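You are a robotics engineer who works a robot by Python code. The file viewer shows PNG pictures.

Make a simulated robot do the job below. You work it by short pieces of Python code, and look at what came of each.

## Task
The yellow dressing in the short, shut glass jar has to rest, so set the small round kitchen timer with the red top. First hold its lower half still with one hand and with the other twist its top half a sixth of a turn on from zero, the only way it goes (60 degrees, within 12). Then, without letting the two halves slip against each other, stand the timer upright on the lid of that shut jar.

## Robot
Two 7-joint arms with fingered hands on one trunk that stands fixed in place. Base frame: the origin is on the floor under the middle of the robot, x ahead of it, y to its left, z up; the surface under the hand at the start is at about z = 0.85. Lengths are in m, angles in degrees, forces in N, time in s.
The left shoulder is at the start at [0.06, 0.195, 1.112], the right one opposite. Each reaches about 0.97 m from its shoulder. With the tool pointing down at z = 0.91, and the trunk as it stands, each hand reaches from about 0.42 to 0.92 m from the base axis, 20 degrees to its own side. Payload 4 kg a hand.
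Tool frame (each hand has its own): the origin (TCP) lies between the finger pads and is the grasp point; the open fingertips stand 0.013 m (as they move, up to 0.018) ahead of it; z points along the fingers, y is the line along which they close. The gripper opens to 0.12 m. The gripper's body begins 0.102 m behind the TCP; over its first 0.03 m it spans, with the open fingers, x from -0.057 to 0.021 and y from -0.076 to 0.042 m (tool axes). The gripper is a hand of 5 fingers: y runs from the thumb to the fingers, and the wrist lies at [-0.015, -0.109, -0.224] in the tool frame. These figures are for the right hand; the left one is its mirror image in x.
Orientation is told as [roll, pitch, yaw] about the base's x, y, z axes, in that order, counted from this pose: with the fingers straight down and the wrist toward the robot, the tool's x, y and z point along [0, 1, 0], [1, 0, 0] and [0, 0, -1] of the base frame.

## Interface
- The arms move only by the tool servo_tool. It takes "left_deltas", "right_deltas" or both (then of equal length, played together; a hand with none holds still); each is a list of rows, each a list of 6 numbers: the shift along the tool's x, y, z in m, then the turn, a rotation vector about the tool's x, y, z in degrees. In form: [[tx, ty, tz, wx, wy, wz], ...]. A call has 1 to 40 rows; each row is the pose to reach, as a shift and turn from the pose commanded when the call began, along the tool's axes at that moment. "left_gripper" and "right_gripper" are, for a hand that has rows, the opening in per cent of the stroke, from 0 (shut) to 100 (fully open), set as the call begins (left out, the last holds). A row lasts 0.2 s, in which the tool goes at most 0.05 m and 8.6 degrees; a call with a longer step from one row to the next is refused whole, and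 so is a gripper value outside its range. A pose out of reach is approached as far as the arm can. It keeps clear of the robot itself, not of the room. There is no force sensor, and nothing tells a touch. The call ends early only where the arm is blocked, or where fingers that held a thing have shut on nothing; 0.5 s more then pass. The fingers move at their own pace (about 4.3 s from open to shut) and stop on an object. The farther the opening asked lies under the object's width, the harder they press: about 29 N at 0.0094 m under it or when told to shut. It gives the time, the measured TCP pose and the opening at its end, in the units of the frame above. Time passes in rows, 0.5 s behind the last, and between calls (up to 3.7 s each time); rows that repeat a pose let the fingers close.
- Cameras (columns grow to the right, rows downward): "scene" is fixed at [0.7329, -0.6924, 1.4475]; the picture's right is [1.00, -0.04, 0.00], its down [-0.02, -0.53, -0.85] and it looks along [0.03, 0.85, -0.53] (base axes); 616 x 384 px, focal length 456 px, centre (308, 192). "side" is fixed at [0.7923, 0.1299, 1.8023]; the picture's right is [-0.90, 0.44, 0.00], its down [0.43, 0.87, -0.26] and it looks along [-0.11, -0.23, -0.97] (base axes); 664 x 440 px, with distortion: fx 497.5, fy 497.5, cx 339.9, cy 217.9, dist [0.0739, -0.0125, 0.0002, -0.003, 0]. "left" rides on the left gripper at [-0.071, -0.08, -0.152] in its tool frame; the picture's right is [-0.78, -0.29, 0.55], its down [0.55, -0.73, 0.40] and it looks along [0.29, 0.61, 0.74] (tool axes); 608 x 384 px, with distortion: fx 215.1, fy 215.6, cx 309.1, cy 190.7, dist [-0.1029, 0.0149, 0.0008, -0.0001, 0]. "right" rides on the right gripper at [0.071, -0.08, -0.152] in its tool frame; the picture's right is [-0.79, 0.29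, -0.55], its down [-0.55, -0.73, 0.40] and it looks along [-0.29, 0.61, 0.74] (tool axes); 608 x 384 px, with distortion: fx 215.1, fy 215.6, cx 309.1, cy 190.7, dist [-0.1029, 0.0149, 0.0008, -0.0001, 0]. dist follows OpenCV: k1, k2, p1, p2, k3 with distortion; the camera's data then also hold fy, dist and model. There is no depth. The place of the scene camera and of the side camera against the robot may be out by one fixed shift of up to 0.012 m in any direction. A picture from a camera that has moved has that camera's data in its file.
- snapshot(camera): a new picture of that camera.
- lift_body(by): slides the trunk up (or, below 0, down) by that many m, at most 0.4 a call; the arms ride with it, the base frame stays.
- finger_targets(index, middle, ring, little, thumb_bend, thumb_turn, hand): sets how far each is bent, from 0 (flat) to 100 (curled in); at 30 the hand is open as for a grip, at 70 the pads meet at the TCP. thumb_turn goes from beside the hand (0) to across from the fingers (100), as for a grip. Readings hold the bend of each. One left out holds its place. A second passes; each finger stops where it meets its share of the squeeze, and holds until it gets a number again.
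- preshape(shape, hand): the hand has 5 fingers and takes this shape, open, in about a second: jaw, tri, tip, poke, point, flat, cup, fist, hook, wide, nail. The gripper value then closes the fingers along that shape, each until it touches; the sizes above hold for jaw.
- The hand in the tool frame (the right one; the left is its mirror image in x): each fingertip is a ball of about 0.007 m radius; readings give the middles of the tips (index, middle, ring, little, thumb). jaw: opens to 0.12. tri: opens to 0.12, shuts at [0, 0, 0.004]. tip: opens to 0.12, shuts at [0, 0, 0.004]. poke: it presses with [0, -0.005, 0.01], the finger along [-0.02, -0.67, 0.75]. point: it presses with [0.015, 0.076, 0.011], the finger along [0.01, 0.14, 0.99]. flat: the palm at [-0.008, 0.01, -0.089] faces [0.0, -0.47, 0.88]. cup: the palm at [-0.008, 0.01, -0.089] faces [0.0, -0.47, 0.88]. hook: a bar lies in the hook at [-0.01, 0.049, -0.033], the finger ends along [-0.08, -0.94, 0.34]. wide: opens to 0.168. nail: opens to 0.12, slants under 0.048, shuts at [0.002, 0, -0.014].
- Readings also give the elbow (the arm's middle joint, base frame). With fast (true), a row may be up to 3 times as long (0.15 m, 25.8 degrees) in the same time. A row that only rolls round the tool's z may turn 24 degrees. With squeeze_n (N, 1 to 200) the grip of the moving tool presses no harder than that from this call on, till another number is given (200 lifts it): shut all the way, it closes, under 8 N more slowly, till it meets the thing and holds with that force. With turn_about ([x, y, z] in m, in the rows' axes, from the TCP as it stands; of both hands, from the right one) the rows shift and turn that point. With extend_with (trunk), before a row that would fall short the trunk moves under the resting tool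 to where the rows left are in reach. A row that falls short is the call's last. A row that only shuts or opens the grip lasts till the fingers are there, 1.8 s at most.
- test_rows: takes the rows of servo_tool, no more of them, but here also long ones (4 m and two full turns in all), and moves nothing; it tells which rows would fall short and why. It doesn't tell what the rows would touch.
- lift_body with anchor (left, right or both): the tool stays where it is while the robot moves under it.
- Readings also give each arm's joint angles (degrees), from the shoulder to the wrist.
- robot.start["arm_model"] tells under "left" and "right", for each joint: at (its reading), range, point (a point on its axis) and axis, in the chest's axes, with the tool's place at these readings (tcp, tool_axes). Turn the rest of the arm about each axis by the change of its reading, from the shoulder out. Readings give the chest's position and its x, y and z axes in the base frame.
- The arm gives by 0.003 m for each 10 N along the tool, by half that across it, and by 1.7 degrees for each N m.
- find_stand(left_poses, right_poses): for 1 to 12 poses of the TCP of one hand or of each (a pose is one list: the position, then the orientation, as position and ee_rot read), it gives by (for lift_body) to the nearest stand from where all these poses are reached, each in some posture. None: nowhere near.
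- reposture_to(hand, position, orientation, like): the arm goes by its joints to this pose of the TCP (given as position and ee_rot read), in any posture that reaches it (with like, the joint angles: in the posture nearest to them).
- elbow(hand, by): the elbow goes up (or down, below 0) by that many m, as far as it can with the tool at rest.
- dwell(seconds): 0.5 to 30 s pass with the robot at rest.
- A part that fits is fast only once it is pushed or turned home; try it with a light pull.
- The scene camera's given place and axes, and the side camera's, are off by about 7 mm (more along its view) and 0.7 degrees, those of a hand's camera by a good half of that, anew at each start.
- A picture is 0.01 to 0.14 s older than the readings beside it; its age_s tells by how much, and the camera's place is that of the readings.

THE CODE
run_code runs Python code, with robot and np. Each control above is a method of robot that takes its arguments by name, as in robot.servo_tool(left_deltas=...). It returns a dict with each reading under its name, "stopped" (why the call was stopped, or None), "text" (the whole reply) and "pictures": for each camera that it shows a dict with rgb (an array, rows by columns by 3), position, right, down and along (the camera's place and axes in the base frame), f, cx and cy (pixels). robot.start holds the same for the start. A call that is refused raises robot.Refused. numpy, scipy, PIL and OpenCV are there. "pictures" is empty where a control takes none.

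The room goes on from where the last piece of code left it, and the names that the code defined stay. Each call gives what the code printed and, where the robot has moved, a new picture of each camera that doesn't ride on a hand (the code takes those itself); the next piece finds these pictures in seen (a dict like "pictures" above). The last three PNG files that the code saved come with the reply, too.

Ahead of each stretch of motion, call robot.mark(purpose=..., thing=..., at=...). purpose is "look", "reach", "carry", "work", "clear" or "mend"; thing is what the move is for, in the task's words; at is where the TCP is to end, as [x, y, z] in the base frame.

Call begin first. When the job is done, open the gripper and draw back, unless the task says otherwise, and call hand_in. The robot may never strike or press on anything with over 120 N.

Request:
begin()

```text
The code runs in /workdir/runs/start0.
t: 0.0
left_position: [0.5675, 0.1149, 1.1612]
left_ee_rot: [-0.1, 0.1, 0.0]
left_width: 0.1195
left_shape: jaw
left_bend: [30.0, 30.0, 30.0, 30.0, 30.0, 97.0]
left_fingertips: [[-0.0061, 0.0674, 0.0048], [0.0107, 0.0669, 0.0054], [0.0282, 0.0674, -0.0001], [0.0421, 0.0684, -0.0187], [-0.0002, -0.0666, 0.0019]]
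left_joint angles: [-25.7, 6.2, 1.3, 115.3, -50.8, 42.0, 54.3]
left_elbow: [0.1264, 0.2822, 1.4468]
right_position: [0.6402, -0.2774, 1.1401]
right_ee_rot: [0.0, 0.0, 0.1]
right_width: 0.1197
right_shape: jaw
right_bend: [30.0, 30.0, 30.0, 30.0, 30.0, 97.0]
right_fingertips: [[0.0065, 0.0665, 0.0049], [-0.0109, 0.0675, 0.0047], [-0.028, 0.0683, -0.0003], [-0.0431, 0.0689, -0.0179], [-0.0004, -0.0674, 0.0025]]
right_joint angles: [-9.8, 12.3, -4.5, 99.9, -33.2, 35.3, 20.8]
right_elbow: [0.1703, -0.293, 1.4334]
trunk travel left (down, up): [-0.534, 0.056]
chest position: [0.0022, -0.0003, 1.1124]
chest axes: [[1.0, 0.0, -0.0017], [0.0, 1.0, 0.0003], [0.0017, -0.0003, 1.0]]
at 0 s; pictures: scene, side
```

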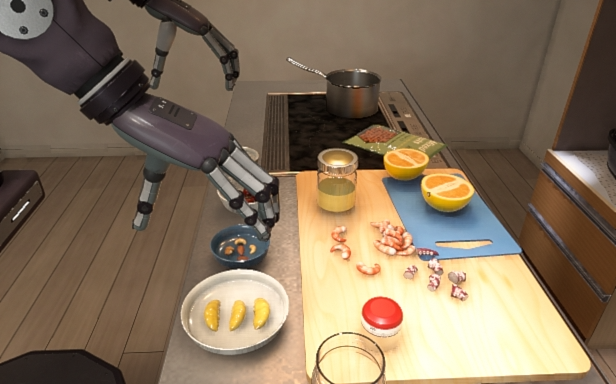

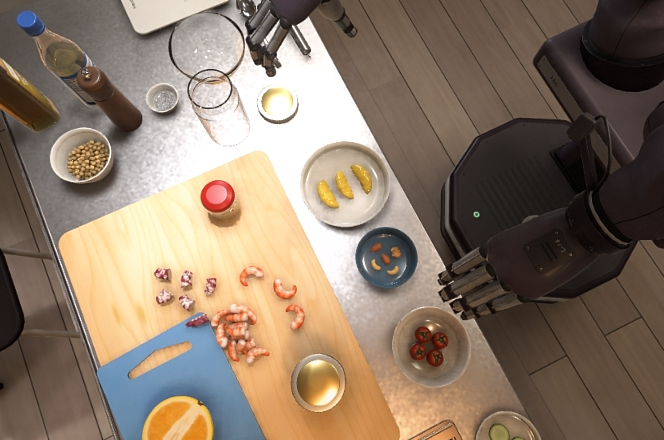

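```python
import cv2, json
from PIL import Image
print(robot.start.keys())
print(robot.start['arm_model'])
P={}
for c in ['scene','side','left','right']:
    r=robot.snapshot(camera=c)
    P[c]=r['pictures'][c]
    print(c,{k:v for k,v in P[c].items() if k!='rgb'})
def crop(p,x0,y0,x1,y1,s,name):
    im=Image.fromarray(p['rgb'][y0:y1,x0:x1]).resize(((x1-x0)*s,(y1-y0)*s),Image.BICUBIC); im.save(name); return im
crop(P['scene'],290,270,430,384,7,'a.png')
crop(P['side'],170,150,270,250,9,'b.png')
Image.fromarray(np.vstack([P['left']['rgb'],P['right']['rgb']])).resize((1216,1536),Image.BICUBIC).save('c.png')
```

```text
dict_keys(['stopped', 'text', 't', 'left_position', 'left_ee_rot', 'left_width', 'left_shape', 'left_bend', 'left_fingertips', 'left_joint angles', 'left_elbow', 'right_position', 'right_ee_rot', 'right_width', 'right_shape', 'right_bend', 'right_fingertips', 'right_joint angles', 'right_elbow', 'trunk travel left (down, up)', 'chest position', 'chest axes', 'pictures', 'arm_model'])
{'left': {'at': [-25.68, 6.24, 1.27, 115.28, -50.84, 41.98, 54.29], 'range': [[-129.0, 129.0], [-84.0, 118.0], [-147.0, 147.0], [2.0, 147.0], [-164.0, 164.0], [-115.0, 115.0], [-172.0, 172.0]], 'point': [[0.0584, 0.1379, -0.1558], [0.0582, 0.1949, 0.0003], [0.0683, 0.2263, 0.1007], [0.1255, 0.2822, 0.3371], [0.229, 0.2234, 0.3299], [0.4538, 0.1306, 0.2759], [0.4961, 0.1306, 0.2201]], 'axis': [[-0.0016, 0.3432, 0.9393], [0.4339, 0.8465, -0.3085], [-0.0963, -0.2969, -0.9501], [0.4536, 0.8365, -0.3074], [-0.7601, 0.5432, 0.3567], [0.6473, 0.5839, 0.49], [-0.6037, 0.0002, 0.7972]], 'slides': [False, False, False, False, False, False, False], 'tcp': [0.563, 0.1156, 0.0525], 'tool_axes': [[0.0, 1.0, -0.0003], [1.0, 0.0, 0.0023], [0.0023, -0.0003, -1.0]]}, 'right': {'at': [-9.82, 12.28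, -4.49, 99.88, -33.24, 35.33, 20.83], 'range': [[-129.0, 129.0], [-84.0, 118.0], [-147.0, 147.0], [2.0, 147.0], [-164.0, 164.0], [-115.0, 115.0], [-172.0, 172.0]], 'point': [[0.0584, -0.1374, -0.1557], [0.0582, -0.1943, 0.0004], [0.0801, -0.2261, 0.0988], [0.1681, -0.2944, 0.3221], [0.2866, -0.2813, 0.3188], [0.5271, -0.2924, 0.2548], [0.5694, -0.2924, 0.1989]], 'axis': [[0.0016, 0.3426, -0.9395], [-0.1712, 0.9257, 0.3373], [0.208, -0.3007, 0.9308], [-0.0953, 0.9408, 0.3253], [0.9234, 0.2056, -0.3243], [-0.2836, 0.9346, -0.2148], [0.6036, -0.0001, -0.7973]], 'slides': [False, False, False, False, False, False, False], 'tcp': [0.6362, -0.2775, 0.0313], 'tool_axes': [[-0.0001, 1.0, -0.0002], [1.0, 0.0001, 0.0023], [0.0023, -0.0002, -1.0]]}}
scene {'position': array([ 0.7329, -0.6924,  1.4475]), 'right': array([ 0.9992, -0.0408,  0.    ]), 'down': array([-0.0215, -0.5266, -0.8498]), 'along': array([ 0.0347,  0.8491, -0.5271]), 'f': 456.2, 'cx': 308.0, 'cy': 192.0, 'age_s': 0.094}
side {'position': array([0.7923, 0.1299, 1.8023]), 'right': array([-0.8978,  0.4403,  0.    ]), 'down': array([ 0.4256,  0.8678, -0.2565]), 'along': array([-0.113 , -0.2303, -0.9665]), 'f': 497.5, 'cx': 339.9, 'cy': 217.9, 'fy': 497.5, 'dist': array([ 0.0739, -0.0125,  0.0002, -0.003 ,  0.    ]), 'model': 'radial', 'age_s': 0.083}
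left {'position': array([0.4869, 0.0435, 1.3147]), 'right': array([-0.2909, -0.7843, -0.5478]), 'down': array([-0.7353,  0.5497, -0.3966]), 'along': array([ 0.6122,  0.2874, -0.7366]), 'f': 215.1, 'cx': 309.1, 'cy': 190.7, 'fy': 215.6, 'dist': array([-1.029e-01,  1.490e-02,  8.000e-04, -1.000e-04,  0.000e+00]), 'model': 'radial', 'age_s': 0.089}
right {'position': array([ 0.5608, -0.2074,  1.2928]), 'right': array([ 0.292 , -0.7848,  0.5467]), 'down': array([-0.7357, -0.5495, -0.3959]), 'along': array([ 0.6111, -0.2866, -0.7378]), 'f': 215.1, 'cx': 309.1, 'cy': 190.7, 'fy': 215.6, 'dist': array([-1.029e-01,  1.490e-02,  8.000e-04, -1.000e-04,  0.000e+00]), 'model': 'radial', 'age_s': 0.1}
at 0 s; pictures: a.png, b.png, c.png
```

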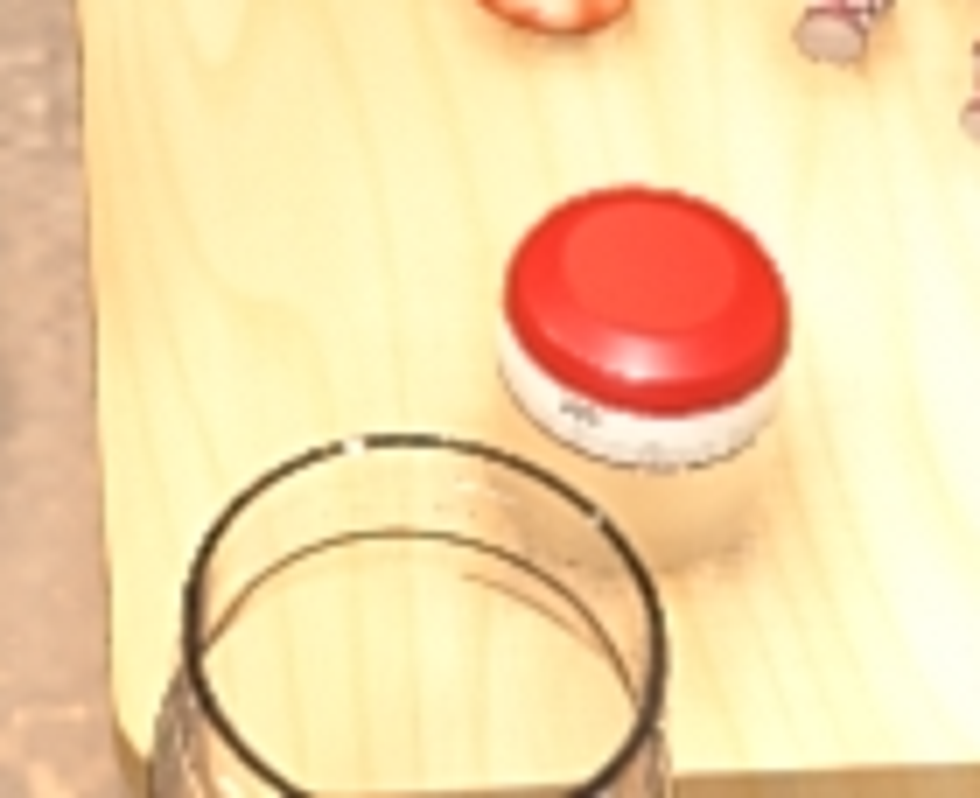

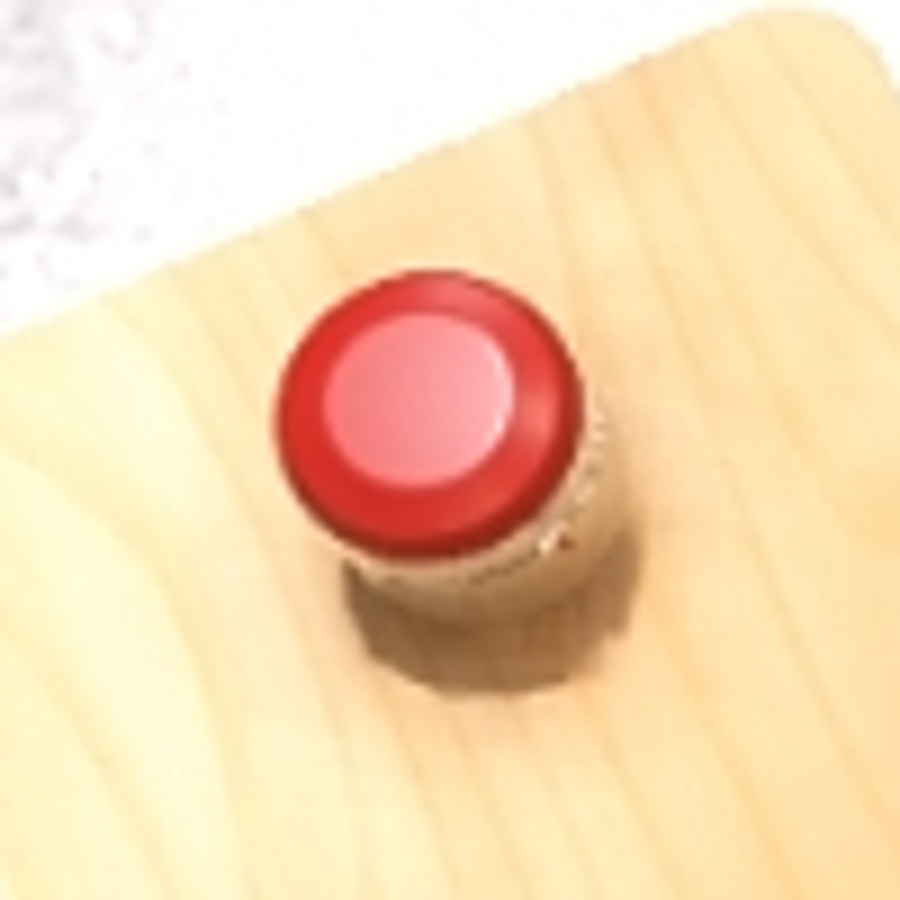

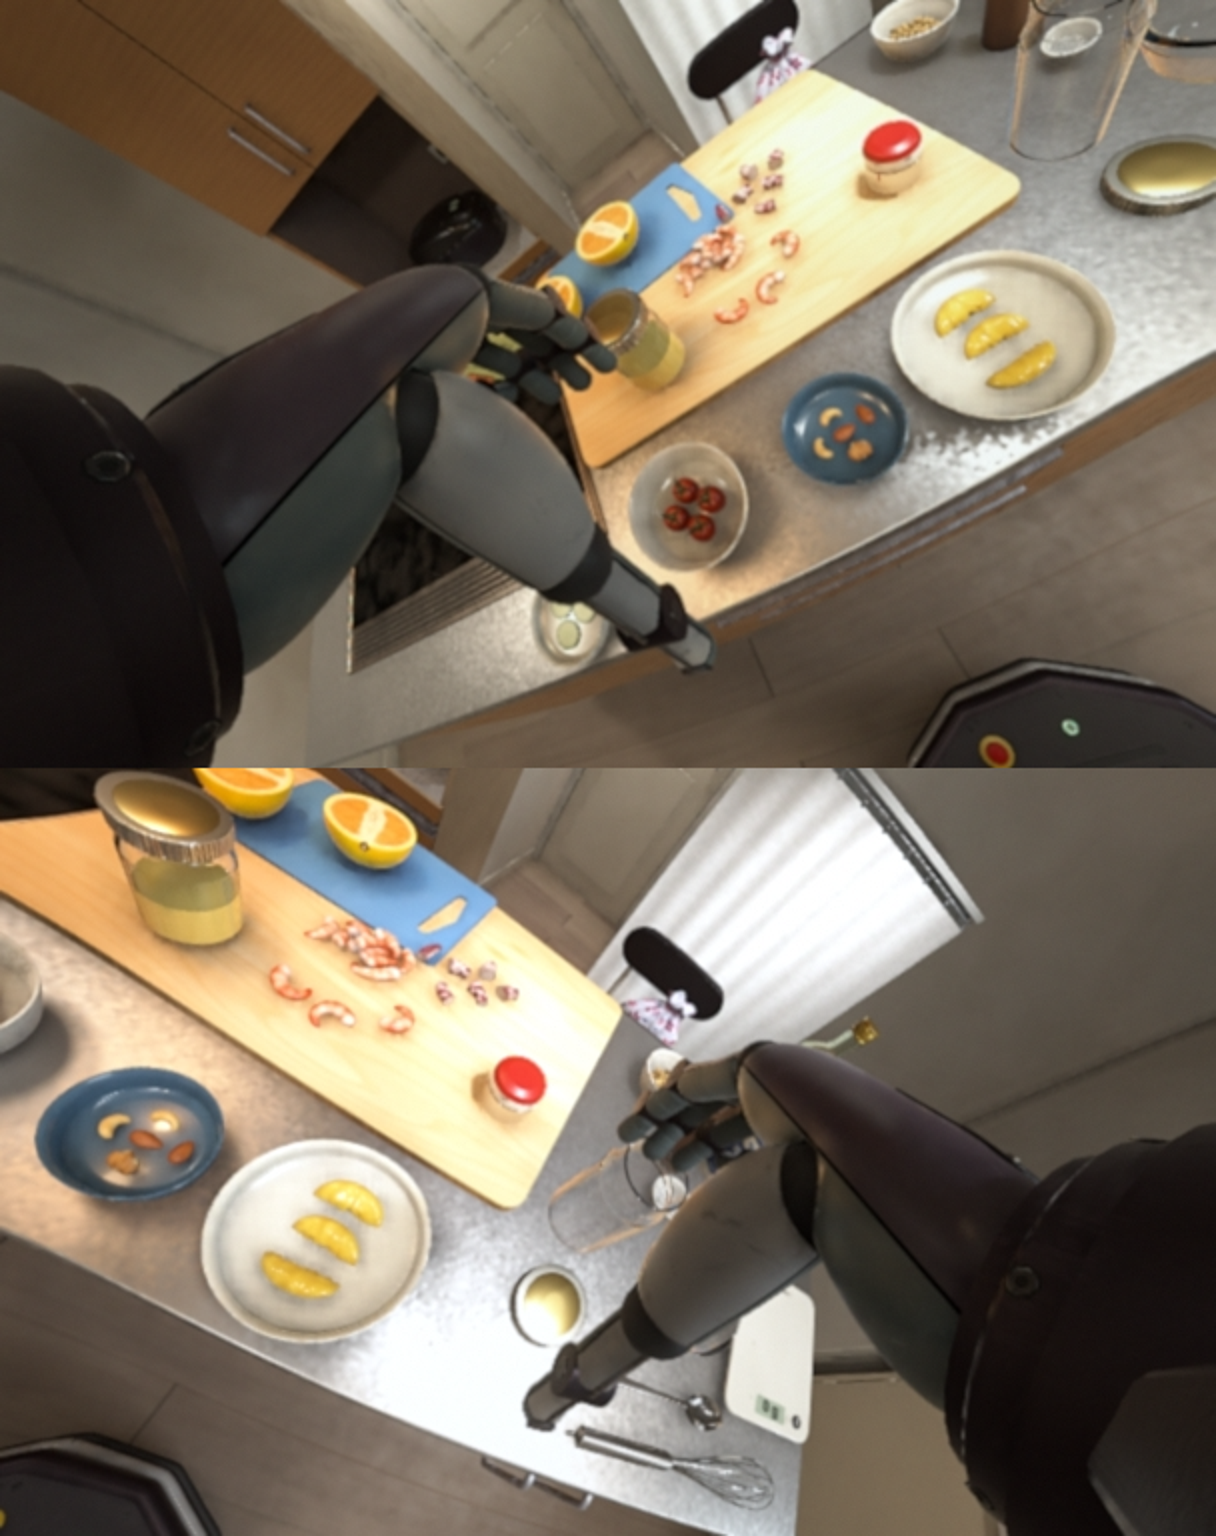

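```python
from scipy.spatial.transform import Rotation as Rot
from scipy.optimize import least_squares
def KD(p):
    K=np.array([[p['f'],0,p['cx']],[0,p.get('fy',p['f']),p['cy']],[0,0,1.]])
    return K,np.array(p.get('dist',np.zeros(5)),float)
def Rc(p):
    R=np.array([p['right'],p['down'],p['along']]); U,S,Vt=np.linalg.svd(R); return U@Vt
def ray(p,u,v):
    K,D=KD(p)
    x=cv2.undistortPointsIter(np.array([[[u,v]]],float),K,D,None,None,(3,100,1e-9))[0,0]
    d=Rc(p).T@np.array([x[0],x[1],1]); return np.array(p['position']),d/np.linalg.norm(d)
def proj(p,X):
    K,D=KD(p); X=np.atleast_2d(X).astype(float)
    Y=(X-p['position'])@Rc(p).T
    return cv2.projectPoints(Y,np.zeros(3),np.zeros(3),K,D)[0][:,0]
def onz(p,u,v,z):
    o,d=ray(p,u,v); return o+d*(z-o[2])/d[2]
def tri(obs):
    A=np.zeros((3,3));b=np.zeros(3);L=[]
    for p,u,v in obs:
        o,d=ray(p,u,v);M=np.eye(3)-np.outer(d,d);A+=M;b+=M@o;L.append((M,o))
    X=np.linalg.solve(A,b)
    return X,[round(float(np.linalg.norm(M@(X-o))),4) for M,o in L]
def avg(cam,n=6):
    ps=[robot.snapshot(camera=cam)['pictures'][cam] for i in range(n)]
    p=dict(ps[0]); p['rgb']=np.clip(np.mean([q['rgb'].astype(float) for q in ps],0)+.5,0,255).astype(np.uint8); return p
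def zoom(p,x0,y0,x1,y1,s,name=None,pts=None,grid=10,gamma=1):
    a=p['rgb'][y0:y1,x0:x1]
    a=((a/255.)**gamma*255).astype(np.uint8)
    im=cv2.resize(a,None,fx=s,fy=s,interpolation=cv2.INTER_CUBIC)
    if grid:
        for x in range((x0//grid+1)*grid,x1,grid):
            X=int((x-x0+.5)*s); cv2.line(im,(X,0),(X,8),(0,0,255),1); cv2.putText(im,str(x),(X-12,20),0,.4,(0,0,255),1)
        for y in range((y0//grid+1)*grid,y1,grid):
            Y=int((y-y0+.5)*s); cv2.line(im,(0,Y),(8,Y),(0,0,255),1); cv2.putText(im,str(y),(10,Y+4),0,.4,(0,0,255),1)
    if pts is not None:
        for u,v in proj(p,pts): cv2.circle(im,(int((u-x0+.5)*s),int((v-y0+.5)*s)),1,(0,200,0),-1)
    if name: Image.fromarray(im).save(name)
    return im
np.set_printoptions(precision=4,suppress=True)
for c in P: P[c]=avg(c)
P0=dict(P)
zoom(P['left'],415,50,480,110,14,'a.png',gamma=1.5)
zoom(P['right'],225,130,290,190,14,'b.png',gamma=1.5)
zoom(P['scene'],350,288,415,358,14,'c.png',gamma=2.5)
print(tri([(P['scene'],382.5,307.5),(P['side'],216,194),(P['left'],446,69.5),(P['right'],260.5,155)]))
print(tri([(P['scene'],337.5,158),(P['side'],318,382),(P['right'],82,21)]))
```

```text
(array([ 0.8651, -0.2128,  0.9368]), [0.0061, 0.0079, 0.0042, 0.0049])
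(array([0.8354, 0.1553, 0.9936]), [0.0105, 0.0071, 0.0101])
at 0 s; pictures: a.png, b.png, c.png
```

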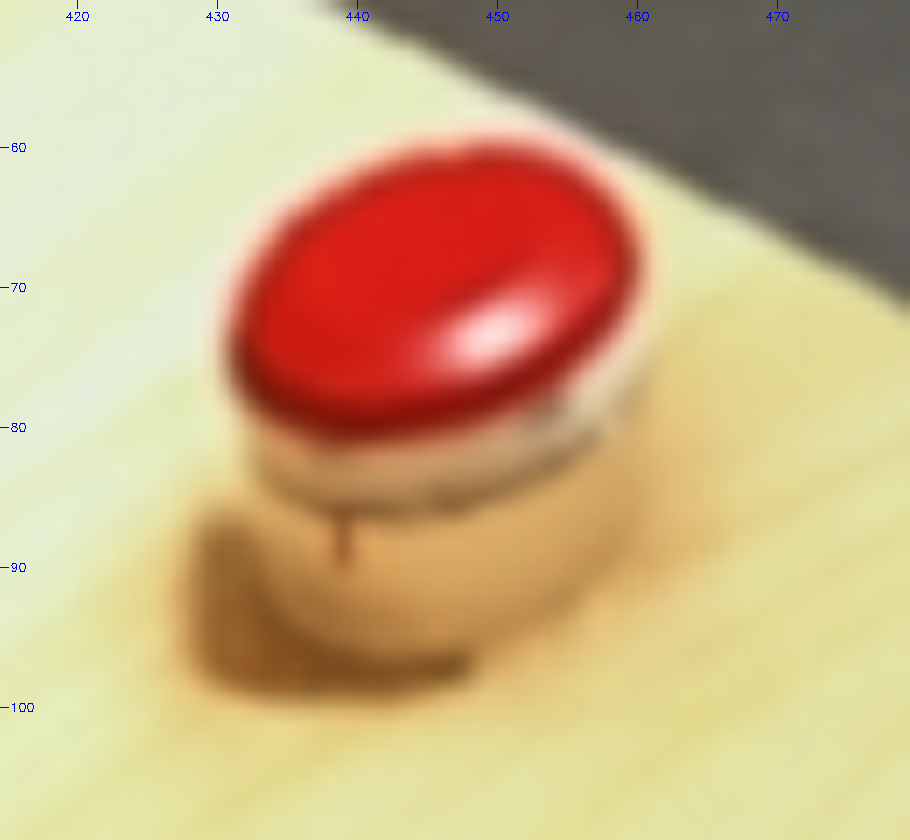

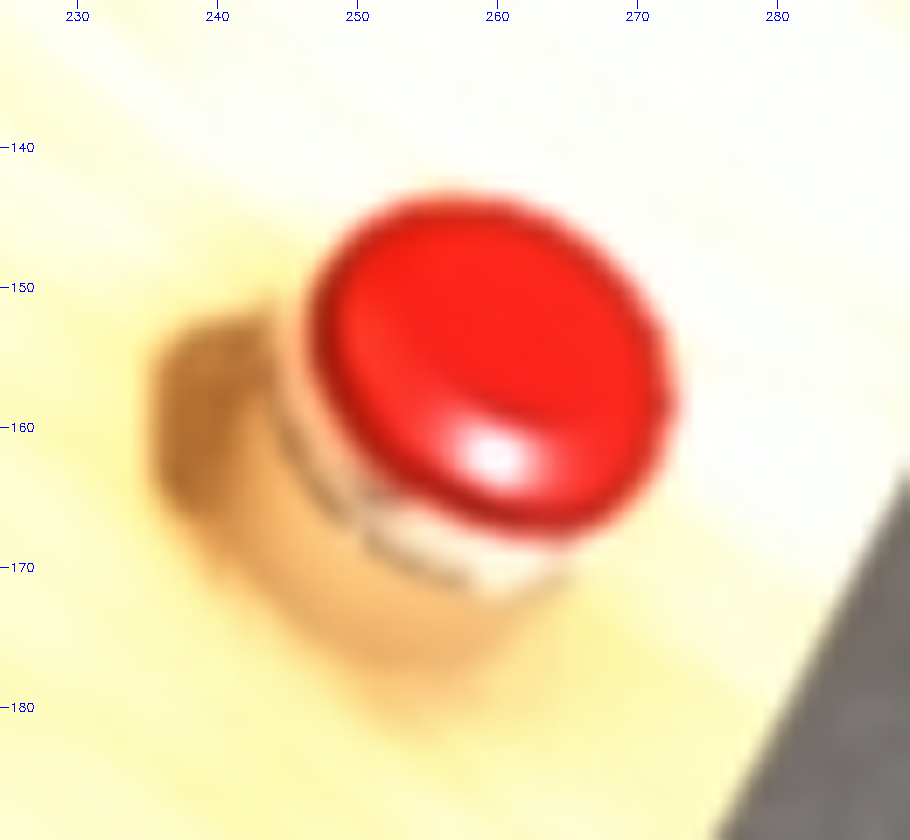

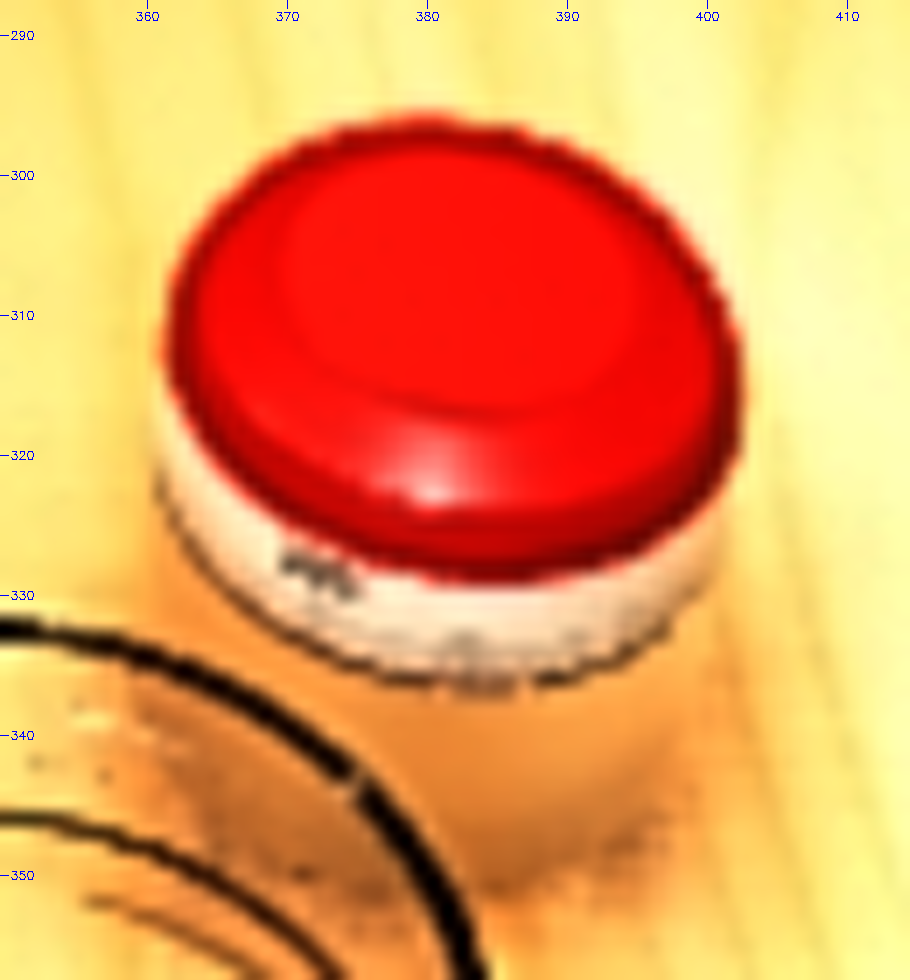

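```python
zoom(P['scene'],170,130,600,384,4,'a.png',grid=20)
zoom(P['side'],50,50,480,440,4,'b.png',grid=20)
zoom(P['right'],0,0,360,300,4,'c.png',grid=20)
```

```text
at 0 s; pictures: a.png, b.png, c.png
```

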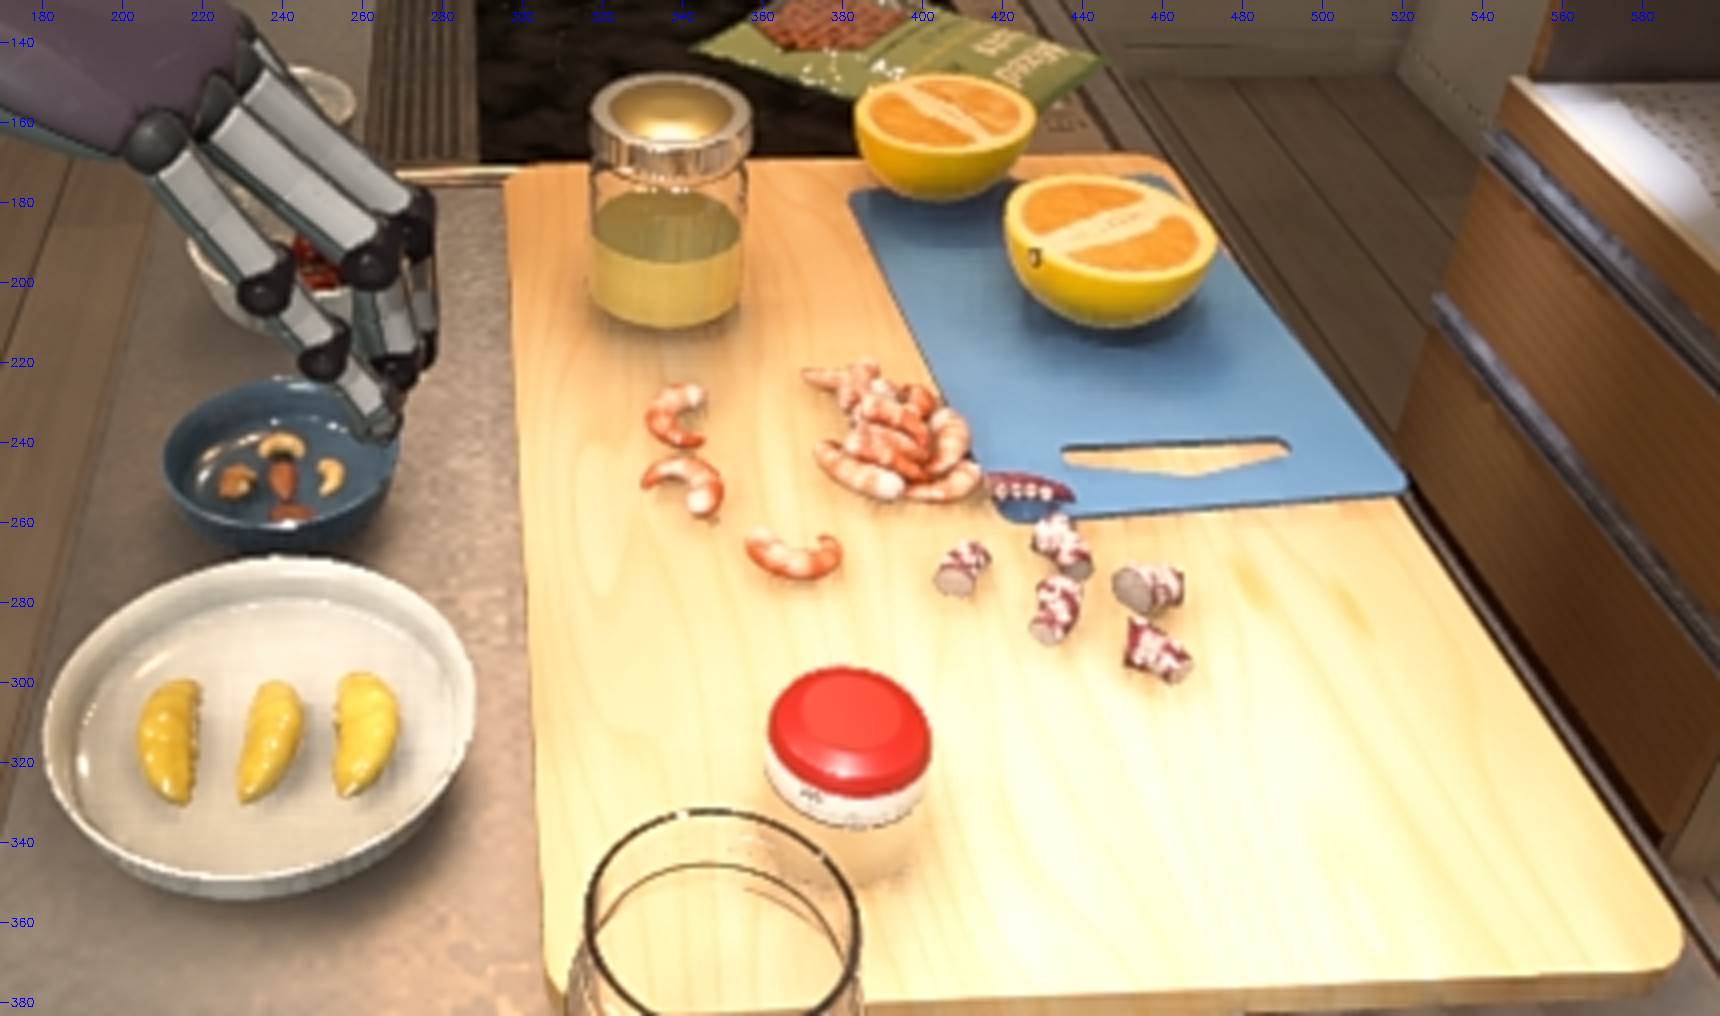

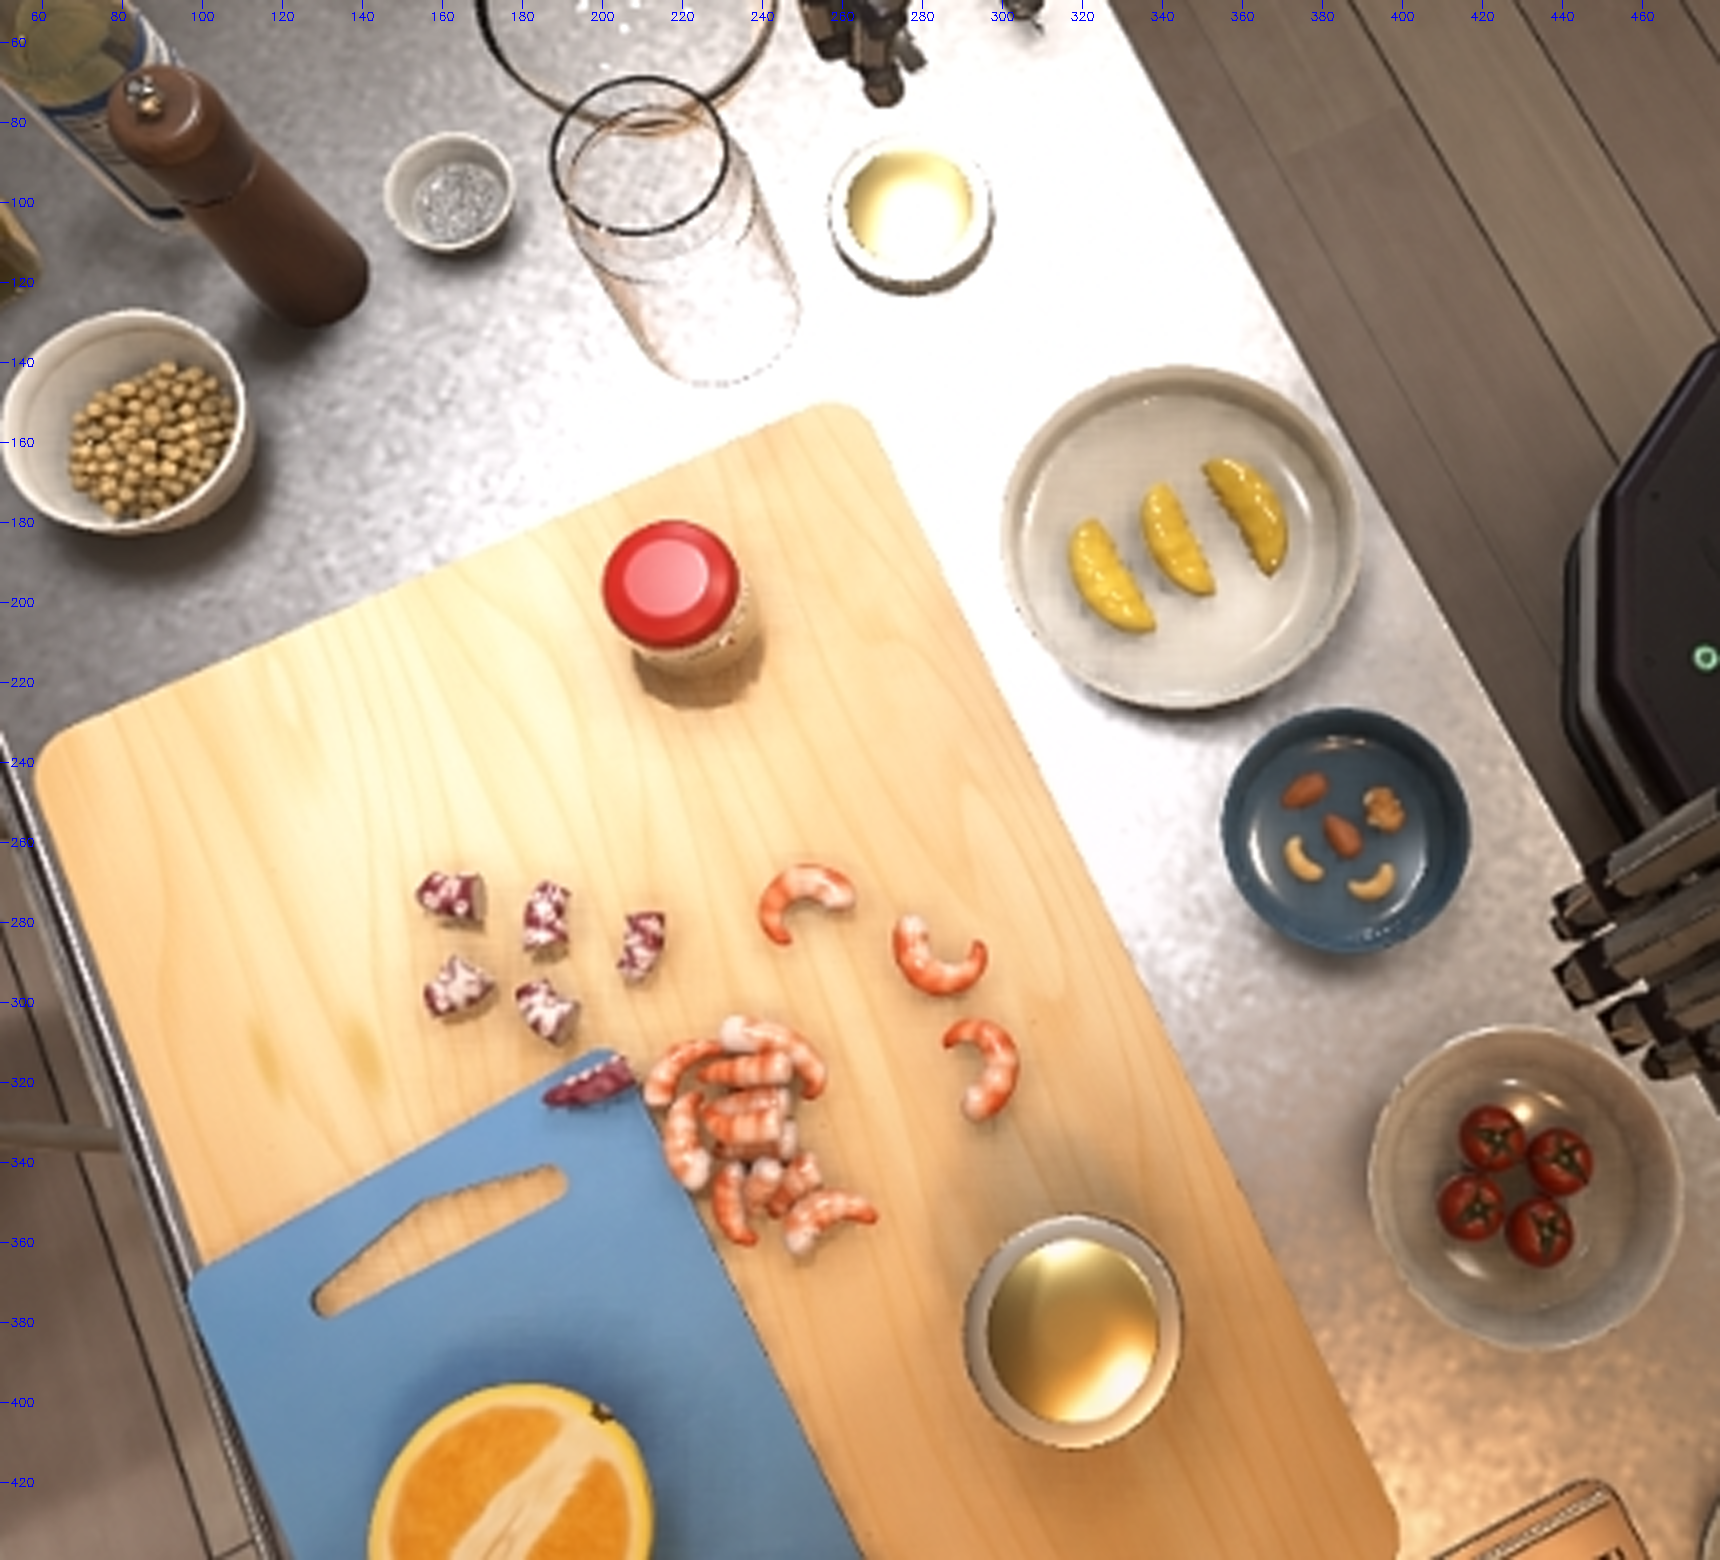

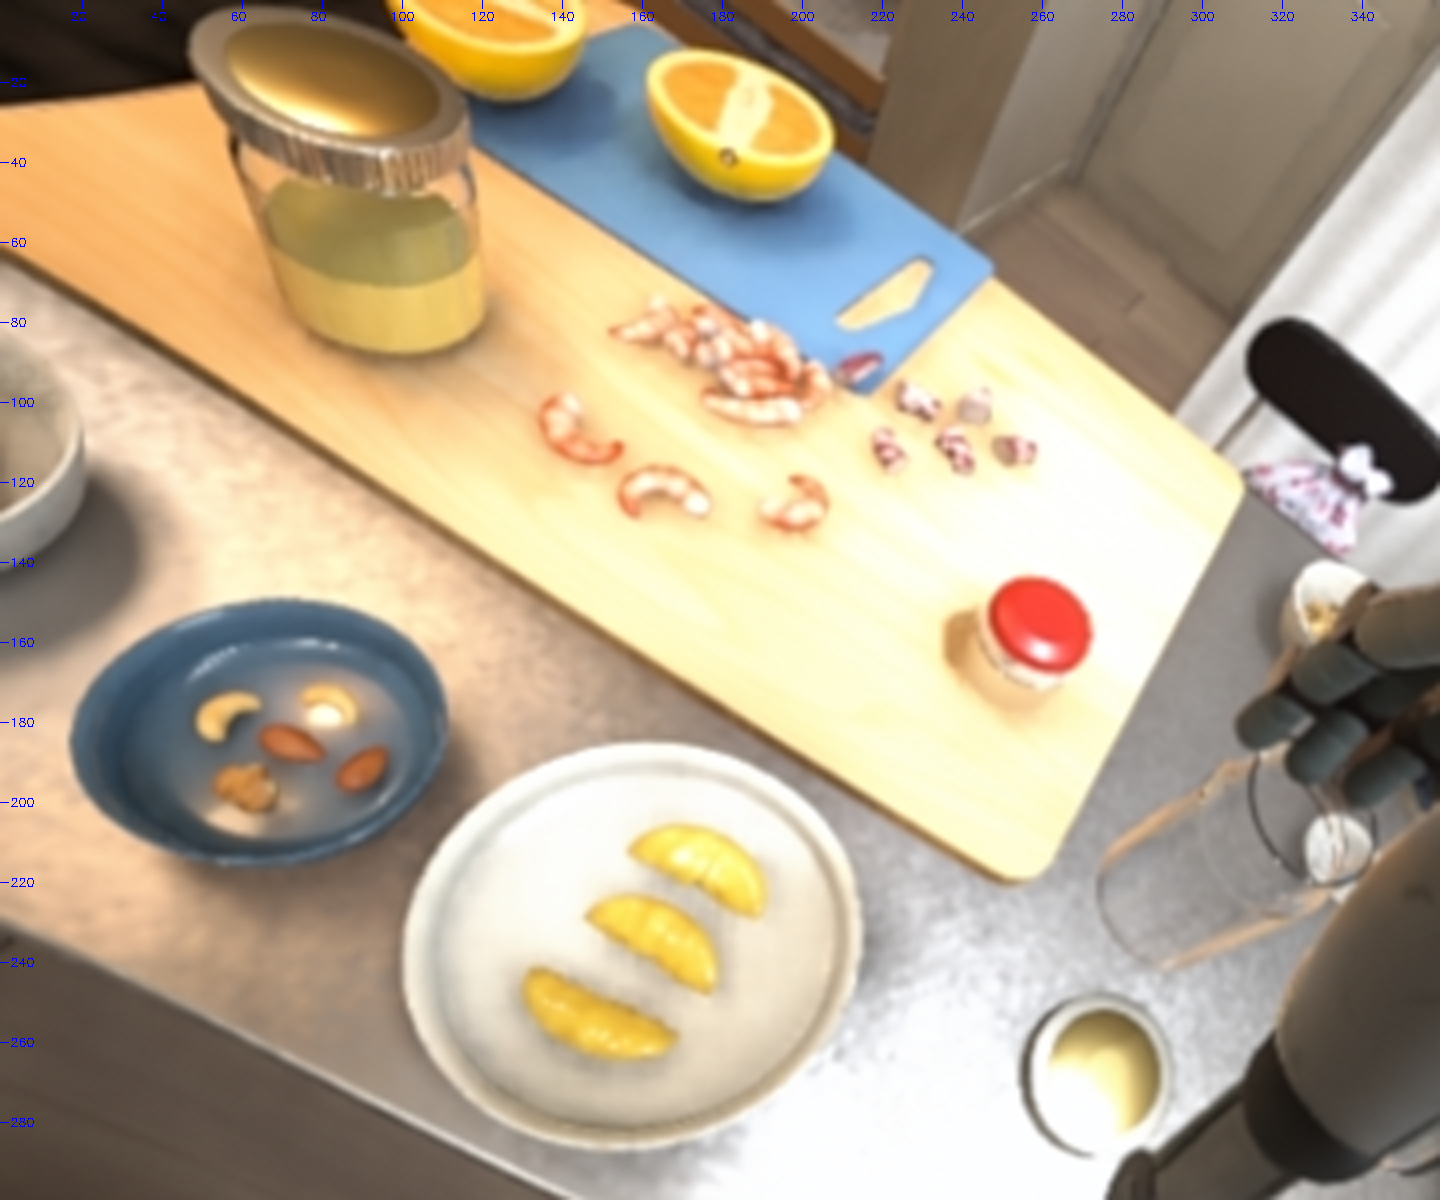

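```python
zoom(P['left'],260,0,608,300,4,'a.png',grid=20)
zoom(P['side'],190,170,250,235,14,'b.png',gamma=1.3)
```

```text
at 0 s; pictures: a.png, b.png
```

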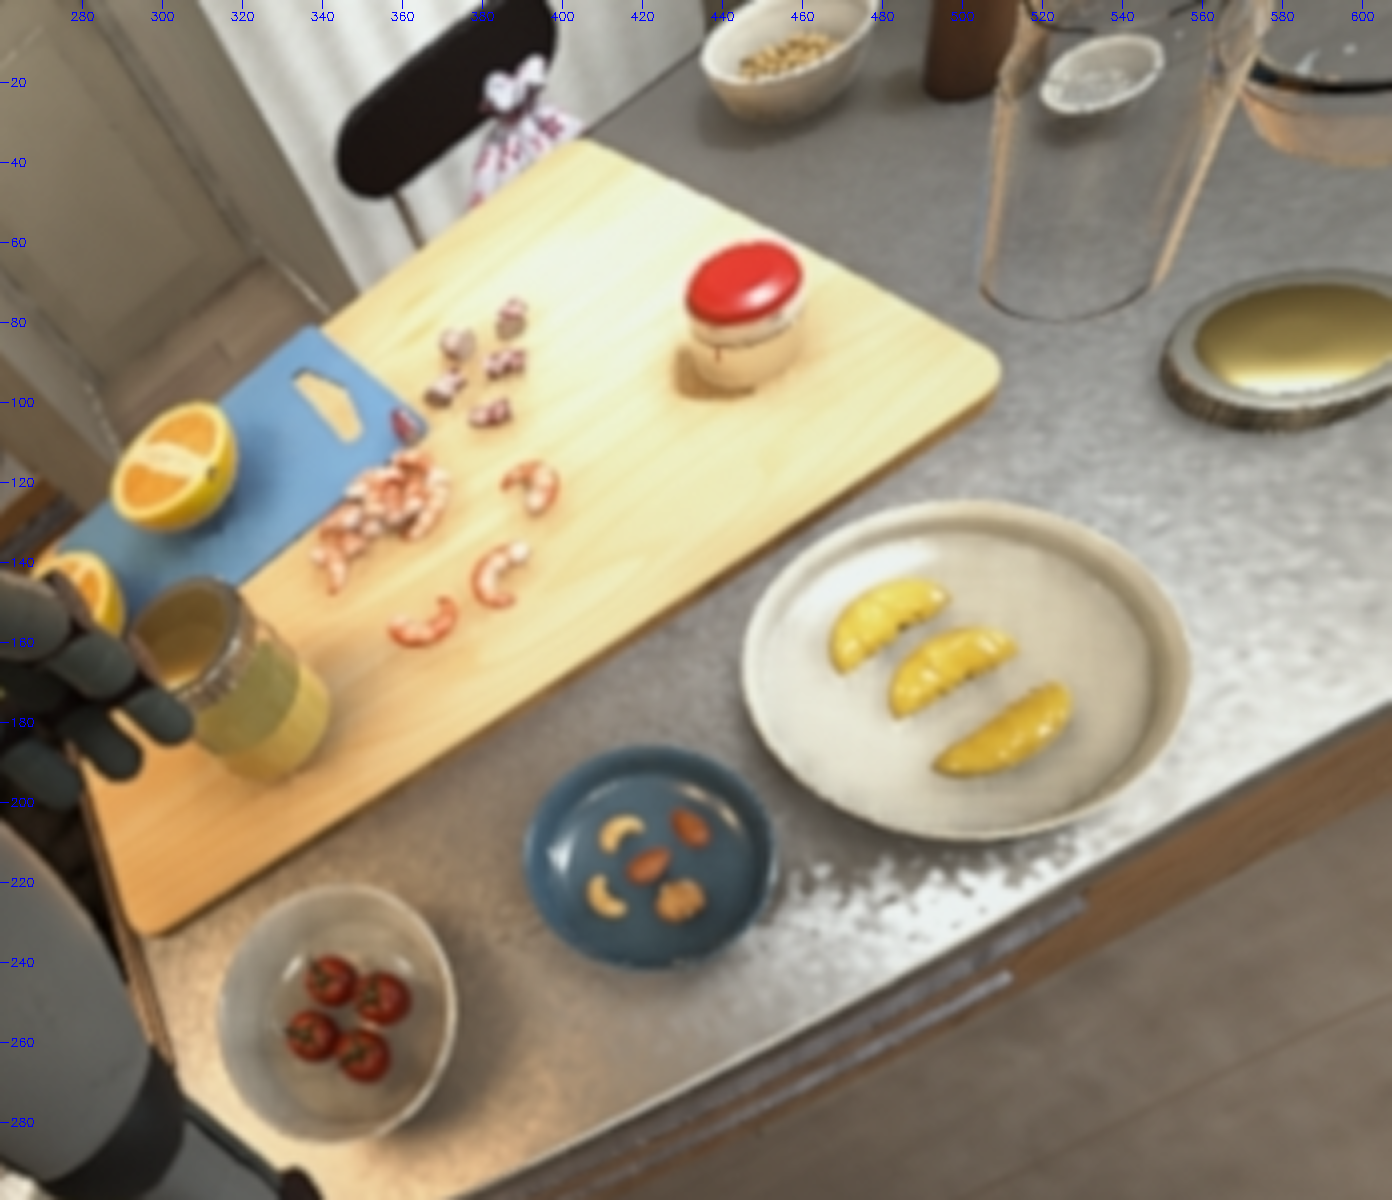

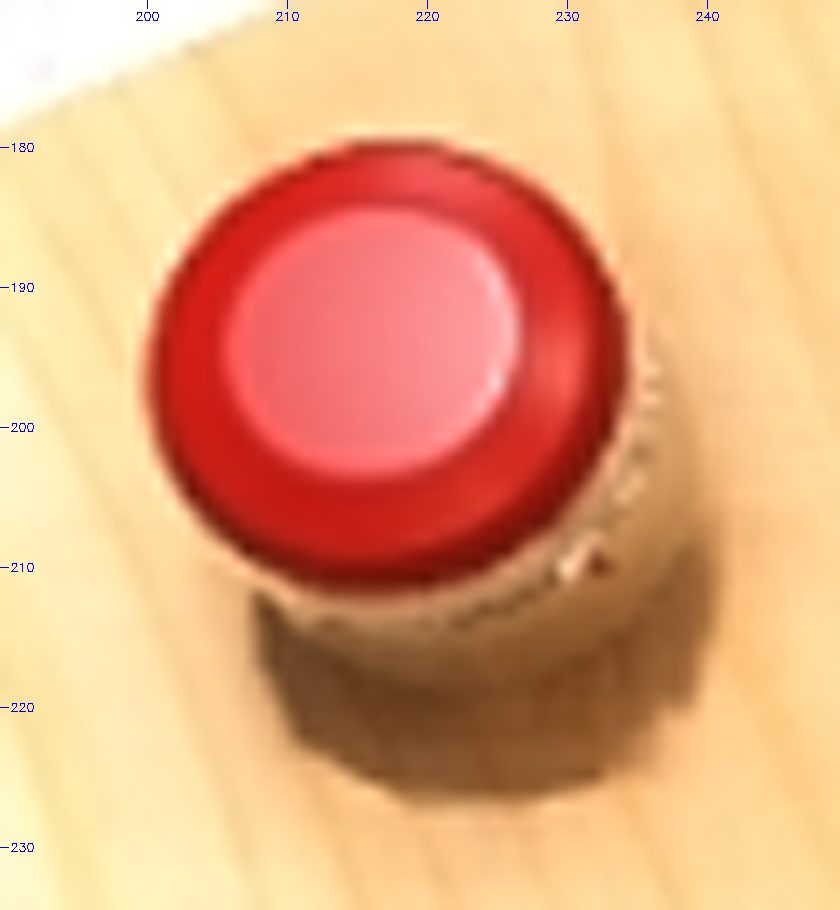

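```python
org={'scene':(170,130),'side':(50,50),'right':(0,0),'left':(260,0)}
F={'stem':dict(scene=(1035,257),side=(602,1412),right=(729,157),left=(213,473)),
'alm1':dict(scene=(283,480),side=(1343,836),right=(292,744),left=(648,865)),
'alm2':dict(side=(1304,790),right=(362,768),left=(690,828)),
'wal':dict(scene=(237,482),side=(1384,808),right=(246,787),left=(680,900)),
'o1':dict(scene=(962,568),side=(642,945),right=(888,450),left=(491,413)),
'o2':dict(scene=(1056,610),side=(547,918),right=(956,449),left=(505,364)),
'o3':dict(scene=(1157,650),side=(451,898),right=(1015,450),left=(512,317)),
'o4':dict(scene=(1149,588),side=(458,988),right=(975,405),left=(457,344)),
'o5':dict(scene=(1062,545),side=(547,1010),right=(918,400),left=(445,388)),
'm2':dict(scene=(245,802),side=(1163,483),right=(712,992),left=(1017,650)),
'm1':dict(scene=(345,797),side=(1093,520),right=(760,916),left=(948,597)),
'm2b':dict(side=(1214,592),right=(587,915),left=(897,717)),
'lid':dict(scene=(671,110),side=(1074,1329),right=(337,79)),
'lid2':dict(side=(911,207),right=(1103,1072)),
'hole':dict(scene=(1176,477),side=(421,1199),left=(347,391)),
}
OBS={k:{c:(org[c][0]+u/4-.5,org[c][1]+v/4-.5) for c,(u,v) in d.items()} for k,d in F.items()}
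OBS['top']=dict(scene=(382.5,307.2),side=(216,193.8))
def adj(p,x):
    q=dict(p); R=Rc(p)@Rot.from_rotvec(x[3:]).as_matrix().T
    q['position']=p['position']+x[:3]; q['right'],q['down'],q['along']=R; return q
cams=['scene','side','left','right']; names=list(OBS)
X0=np.array([tri([(P0[c],*uv) for c,uv in OBS[k].items()])[0] for k in names])
sig={'scene':(.008,.5),'side':(.008,.5),'left':(.0025,.3),'right':(.0025,.3)}
def res(x):
    Q={c:adj(P0[c],x[6*i:6*i+6]) for i,c in enumerate(cams)}; X=x[24:].reshape(-1,3); r=[]
    for k,Xk in zip(names,X):
        for c,uv in OBS[k].items(): r+=list((proj(Q[c],Xk)[0]-uv)/.5)
    for i,c in enumerate(cams): r+=list(x[6*i:6*i+3]/sig[c][0])+list(x[6*i+3:6*i+6]/np.radians(sig[c][1]))
    return np.array(r)
s=least_squares(res,np.r_[np.zeros(24),X0.ravel()],loss='soft_l1',x_scale=.01)
Q={c:adj(P0[c],s.x[6*i:6*i+6]) for i,c in enumerate(cams)}
CX={c:s.x[6*i:6*i+6] for i,c in enumerate(cams)}
for c in cams: print(c,CX[c][:3],np.degrees(CX[c][3:]))
XF=dict(zip(names,s.x[24:].reshape(-1,3)))
for k in names: print(k,XF[k],[np.round(proj(Q[c],XF[k])[0]-uv,1) for c,uv in OBS[k].items()])
C=np.linalg.inv(s.jac.T@s.jac); print(np.sqrt(np.diag(C))[-3:])
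print('glass rim',tri([(Q['scene'],170+722/4-.5,130+918/4-.5),(Q['side'],50+640/4-.5,50+155/4-.5)]))
```

```text
scene [ 0.004  -0.0038 -0.01  ] [-0.4566 -0.489  -0.4635]
side [ 0.0008  0.0002 -0.0058] [ 0.0987 -0.108   0.2432]
left [ 0.0016  0.0007 -0.0013] [0.0965 0.2412 0.4615]
right [-0.0025 -0.0004  0.0046] [ 0.0237 -0.0903 -0.1476]
stem [1.0346 0.1034 0.9219] [array([-0.2,  0.2]), array([-0.2,  0. ]), array([-0.2, -0.2]), array([ 0.1, -0.1])]
alm1 [0.6426 0.0168 0.8545] [array([0.4, 0. ]), array([-0.1, -0.2]), array([-0.2, -0. ]), array([0.1, 0.1])]
alm2 [ 0.6488 -0.0105  0.8548] [array([0.3, 0. ]), array([0.1, 0.1]), array([-0.1, -0.2])]
wal [0.6193 0.0142 0.8566] [array([-0.1, -0.1]), array([-0. ,  0.1]), array([0.1, 0.2]), array([-0.1, -0.1])]
o1 [ 0.9594 -0.0775  0.8708] [array([ 0.1, -0.2]), array([-0.1, -0.1]), array([ 0. , -0.1]), array([0.3, 0.4])]
o2 [ 0.9936 -0.1079  0.8719] [array([-0.2, -0. ]), array([-0.2,  0. ]), array([0.1, 0.3]), array([-0.4, -0. ])]
o3 [ 1.0291 -0.1357  0.8728] [array([-0.6,  0.3]), array([-0.2, -0.1]), array([ 0.4, -0.4]), array([-0.4,  0.2])]
o4 [ 1.0403 -0.0956  0.8723] [array([ 0.2, -0.2]), array([ 0.1, -0.1]), array([ 0.1, -0. ]), array([0.1, 0.5])]
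o5 [ 1.0079 -0.068   0.8742] [array([ 0.1, -0. ]), array([-0.,  0.]), array([-0.2, -0. ]), array([ 0.2, -0.1])]
m2 [ 0.6414 -0.183   0.8503] [array([-0. ,  0.1]), array([-0.,  0.]), array([-0.3, -0. ]), array([ 0. , -0.3])]
m1 [ 0.682  -0.1812  0.8496] [array([ 0.1, -0. ]), array([-0.3,  0. ]), array([-0.3, -0. ]), array([0.3, 0. ])]
m2b [ 0.6439 -0.1204  0.8515] [array([-0.1, -0.1]), array([-0.1,  0.2]), array([-0.2, -0.1])]
lid [0.8445 0.1584 0.9843] [array([-0.2, -0. ]), array([0.2, 0.1]), array([ 0.3, -0.1])]
lid2 [ 0.6937 -0.3713  0.86  ] [array([0.2, 0.2]), array([0.3, 0. ])]
hole [ 1.0849 -0.0146  0.8685] [array([ 2., -0.]), array([ 2., -0.]), array([-0.1, -0.1])]
top [ 0.877  -0.2152  0.9266] [array([-0.,  0.]), array([-0.,  0.])]
[0.0045 0.003  0.0057]
glass rim (array([ 0.8046, -0.3662,  1.0064]), [0.0005, 0.0005])
at 0 s; pictures: none, as the robot has not moved
```

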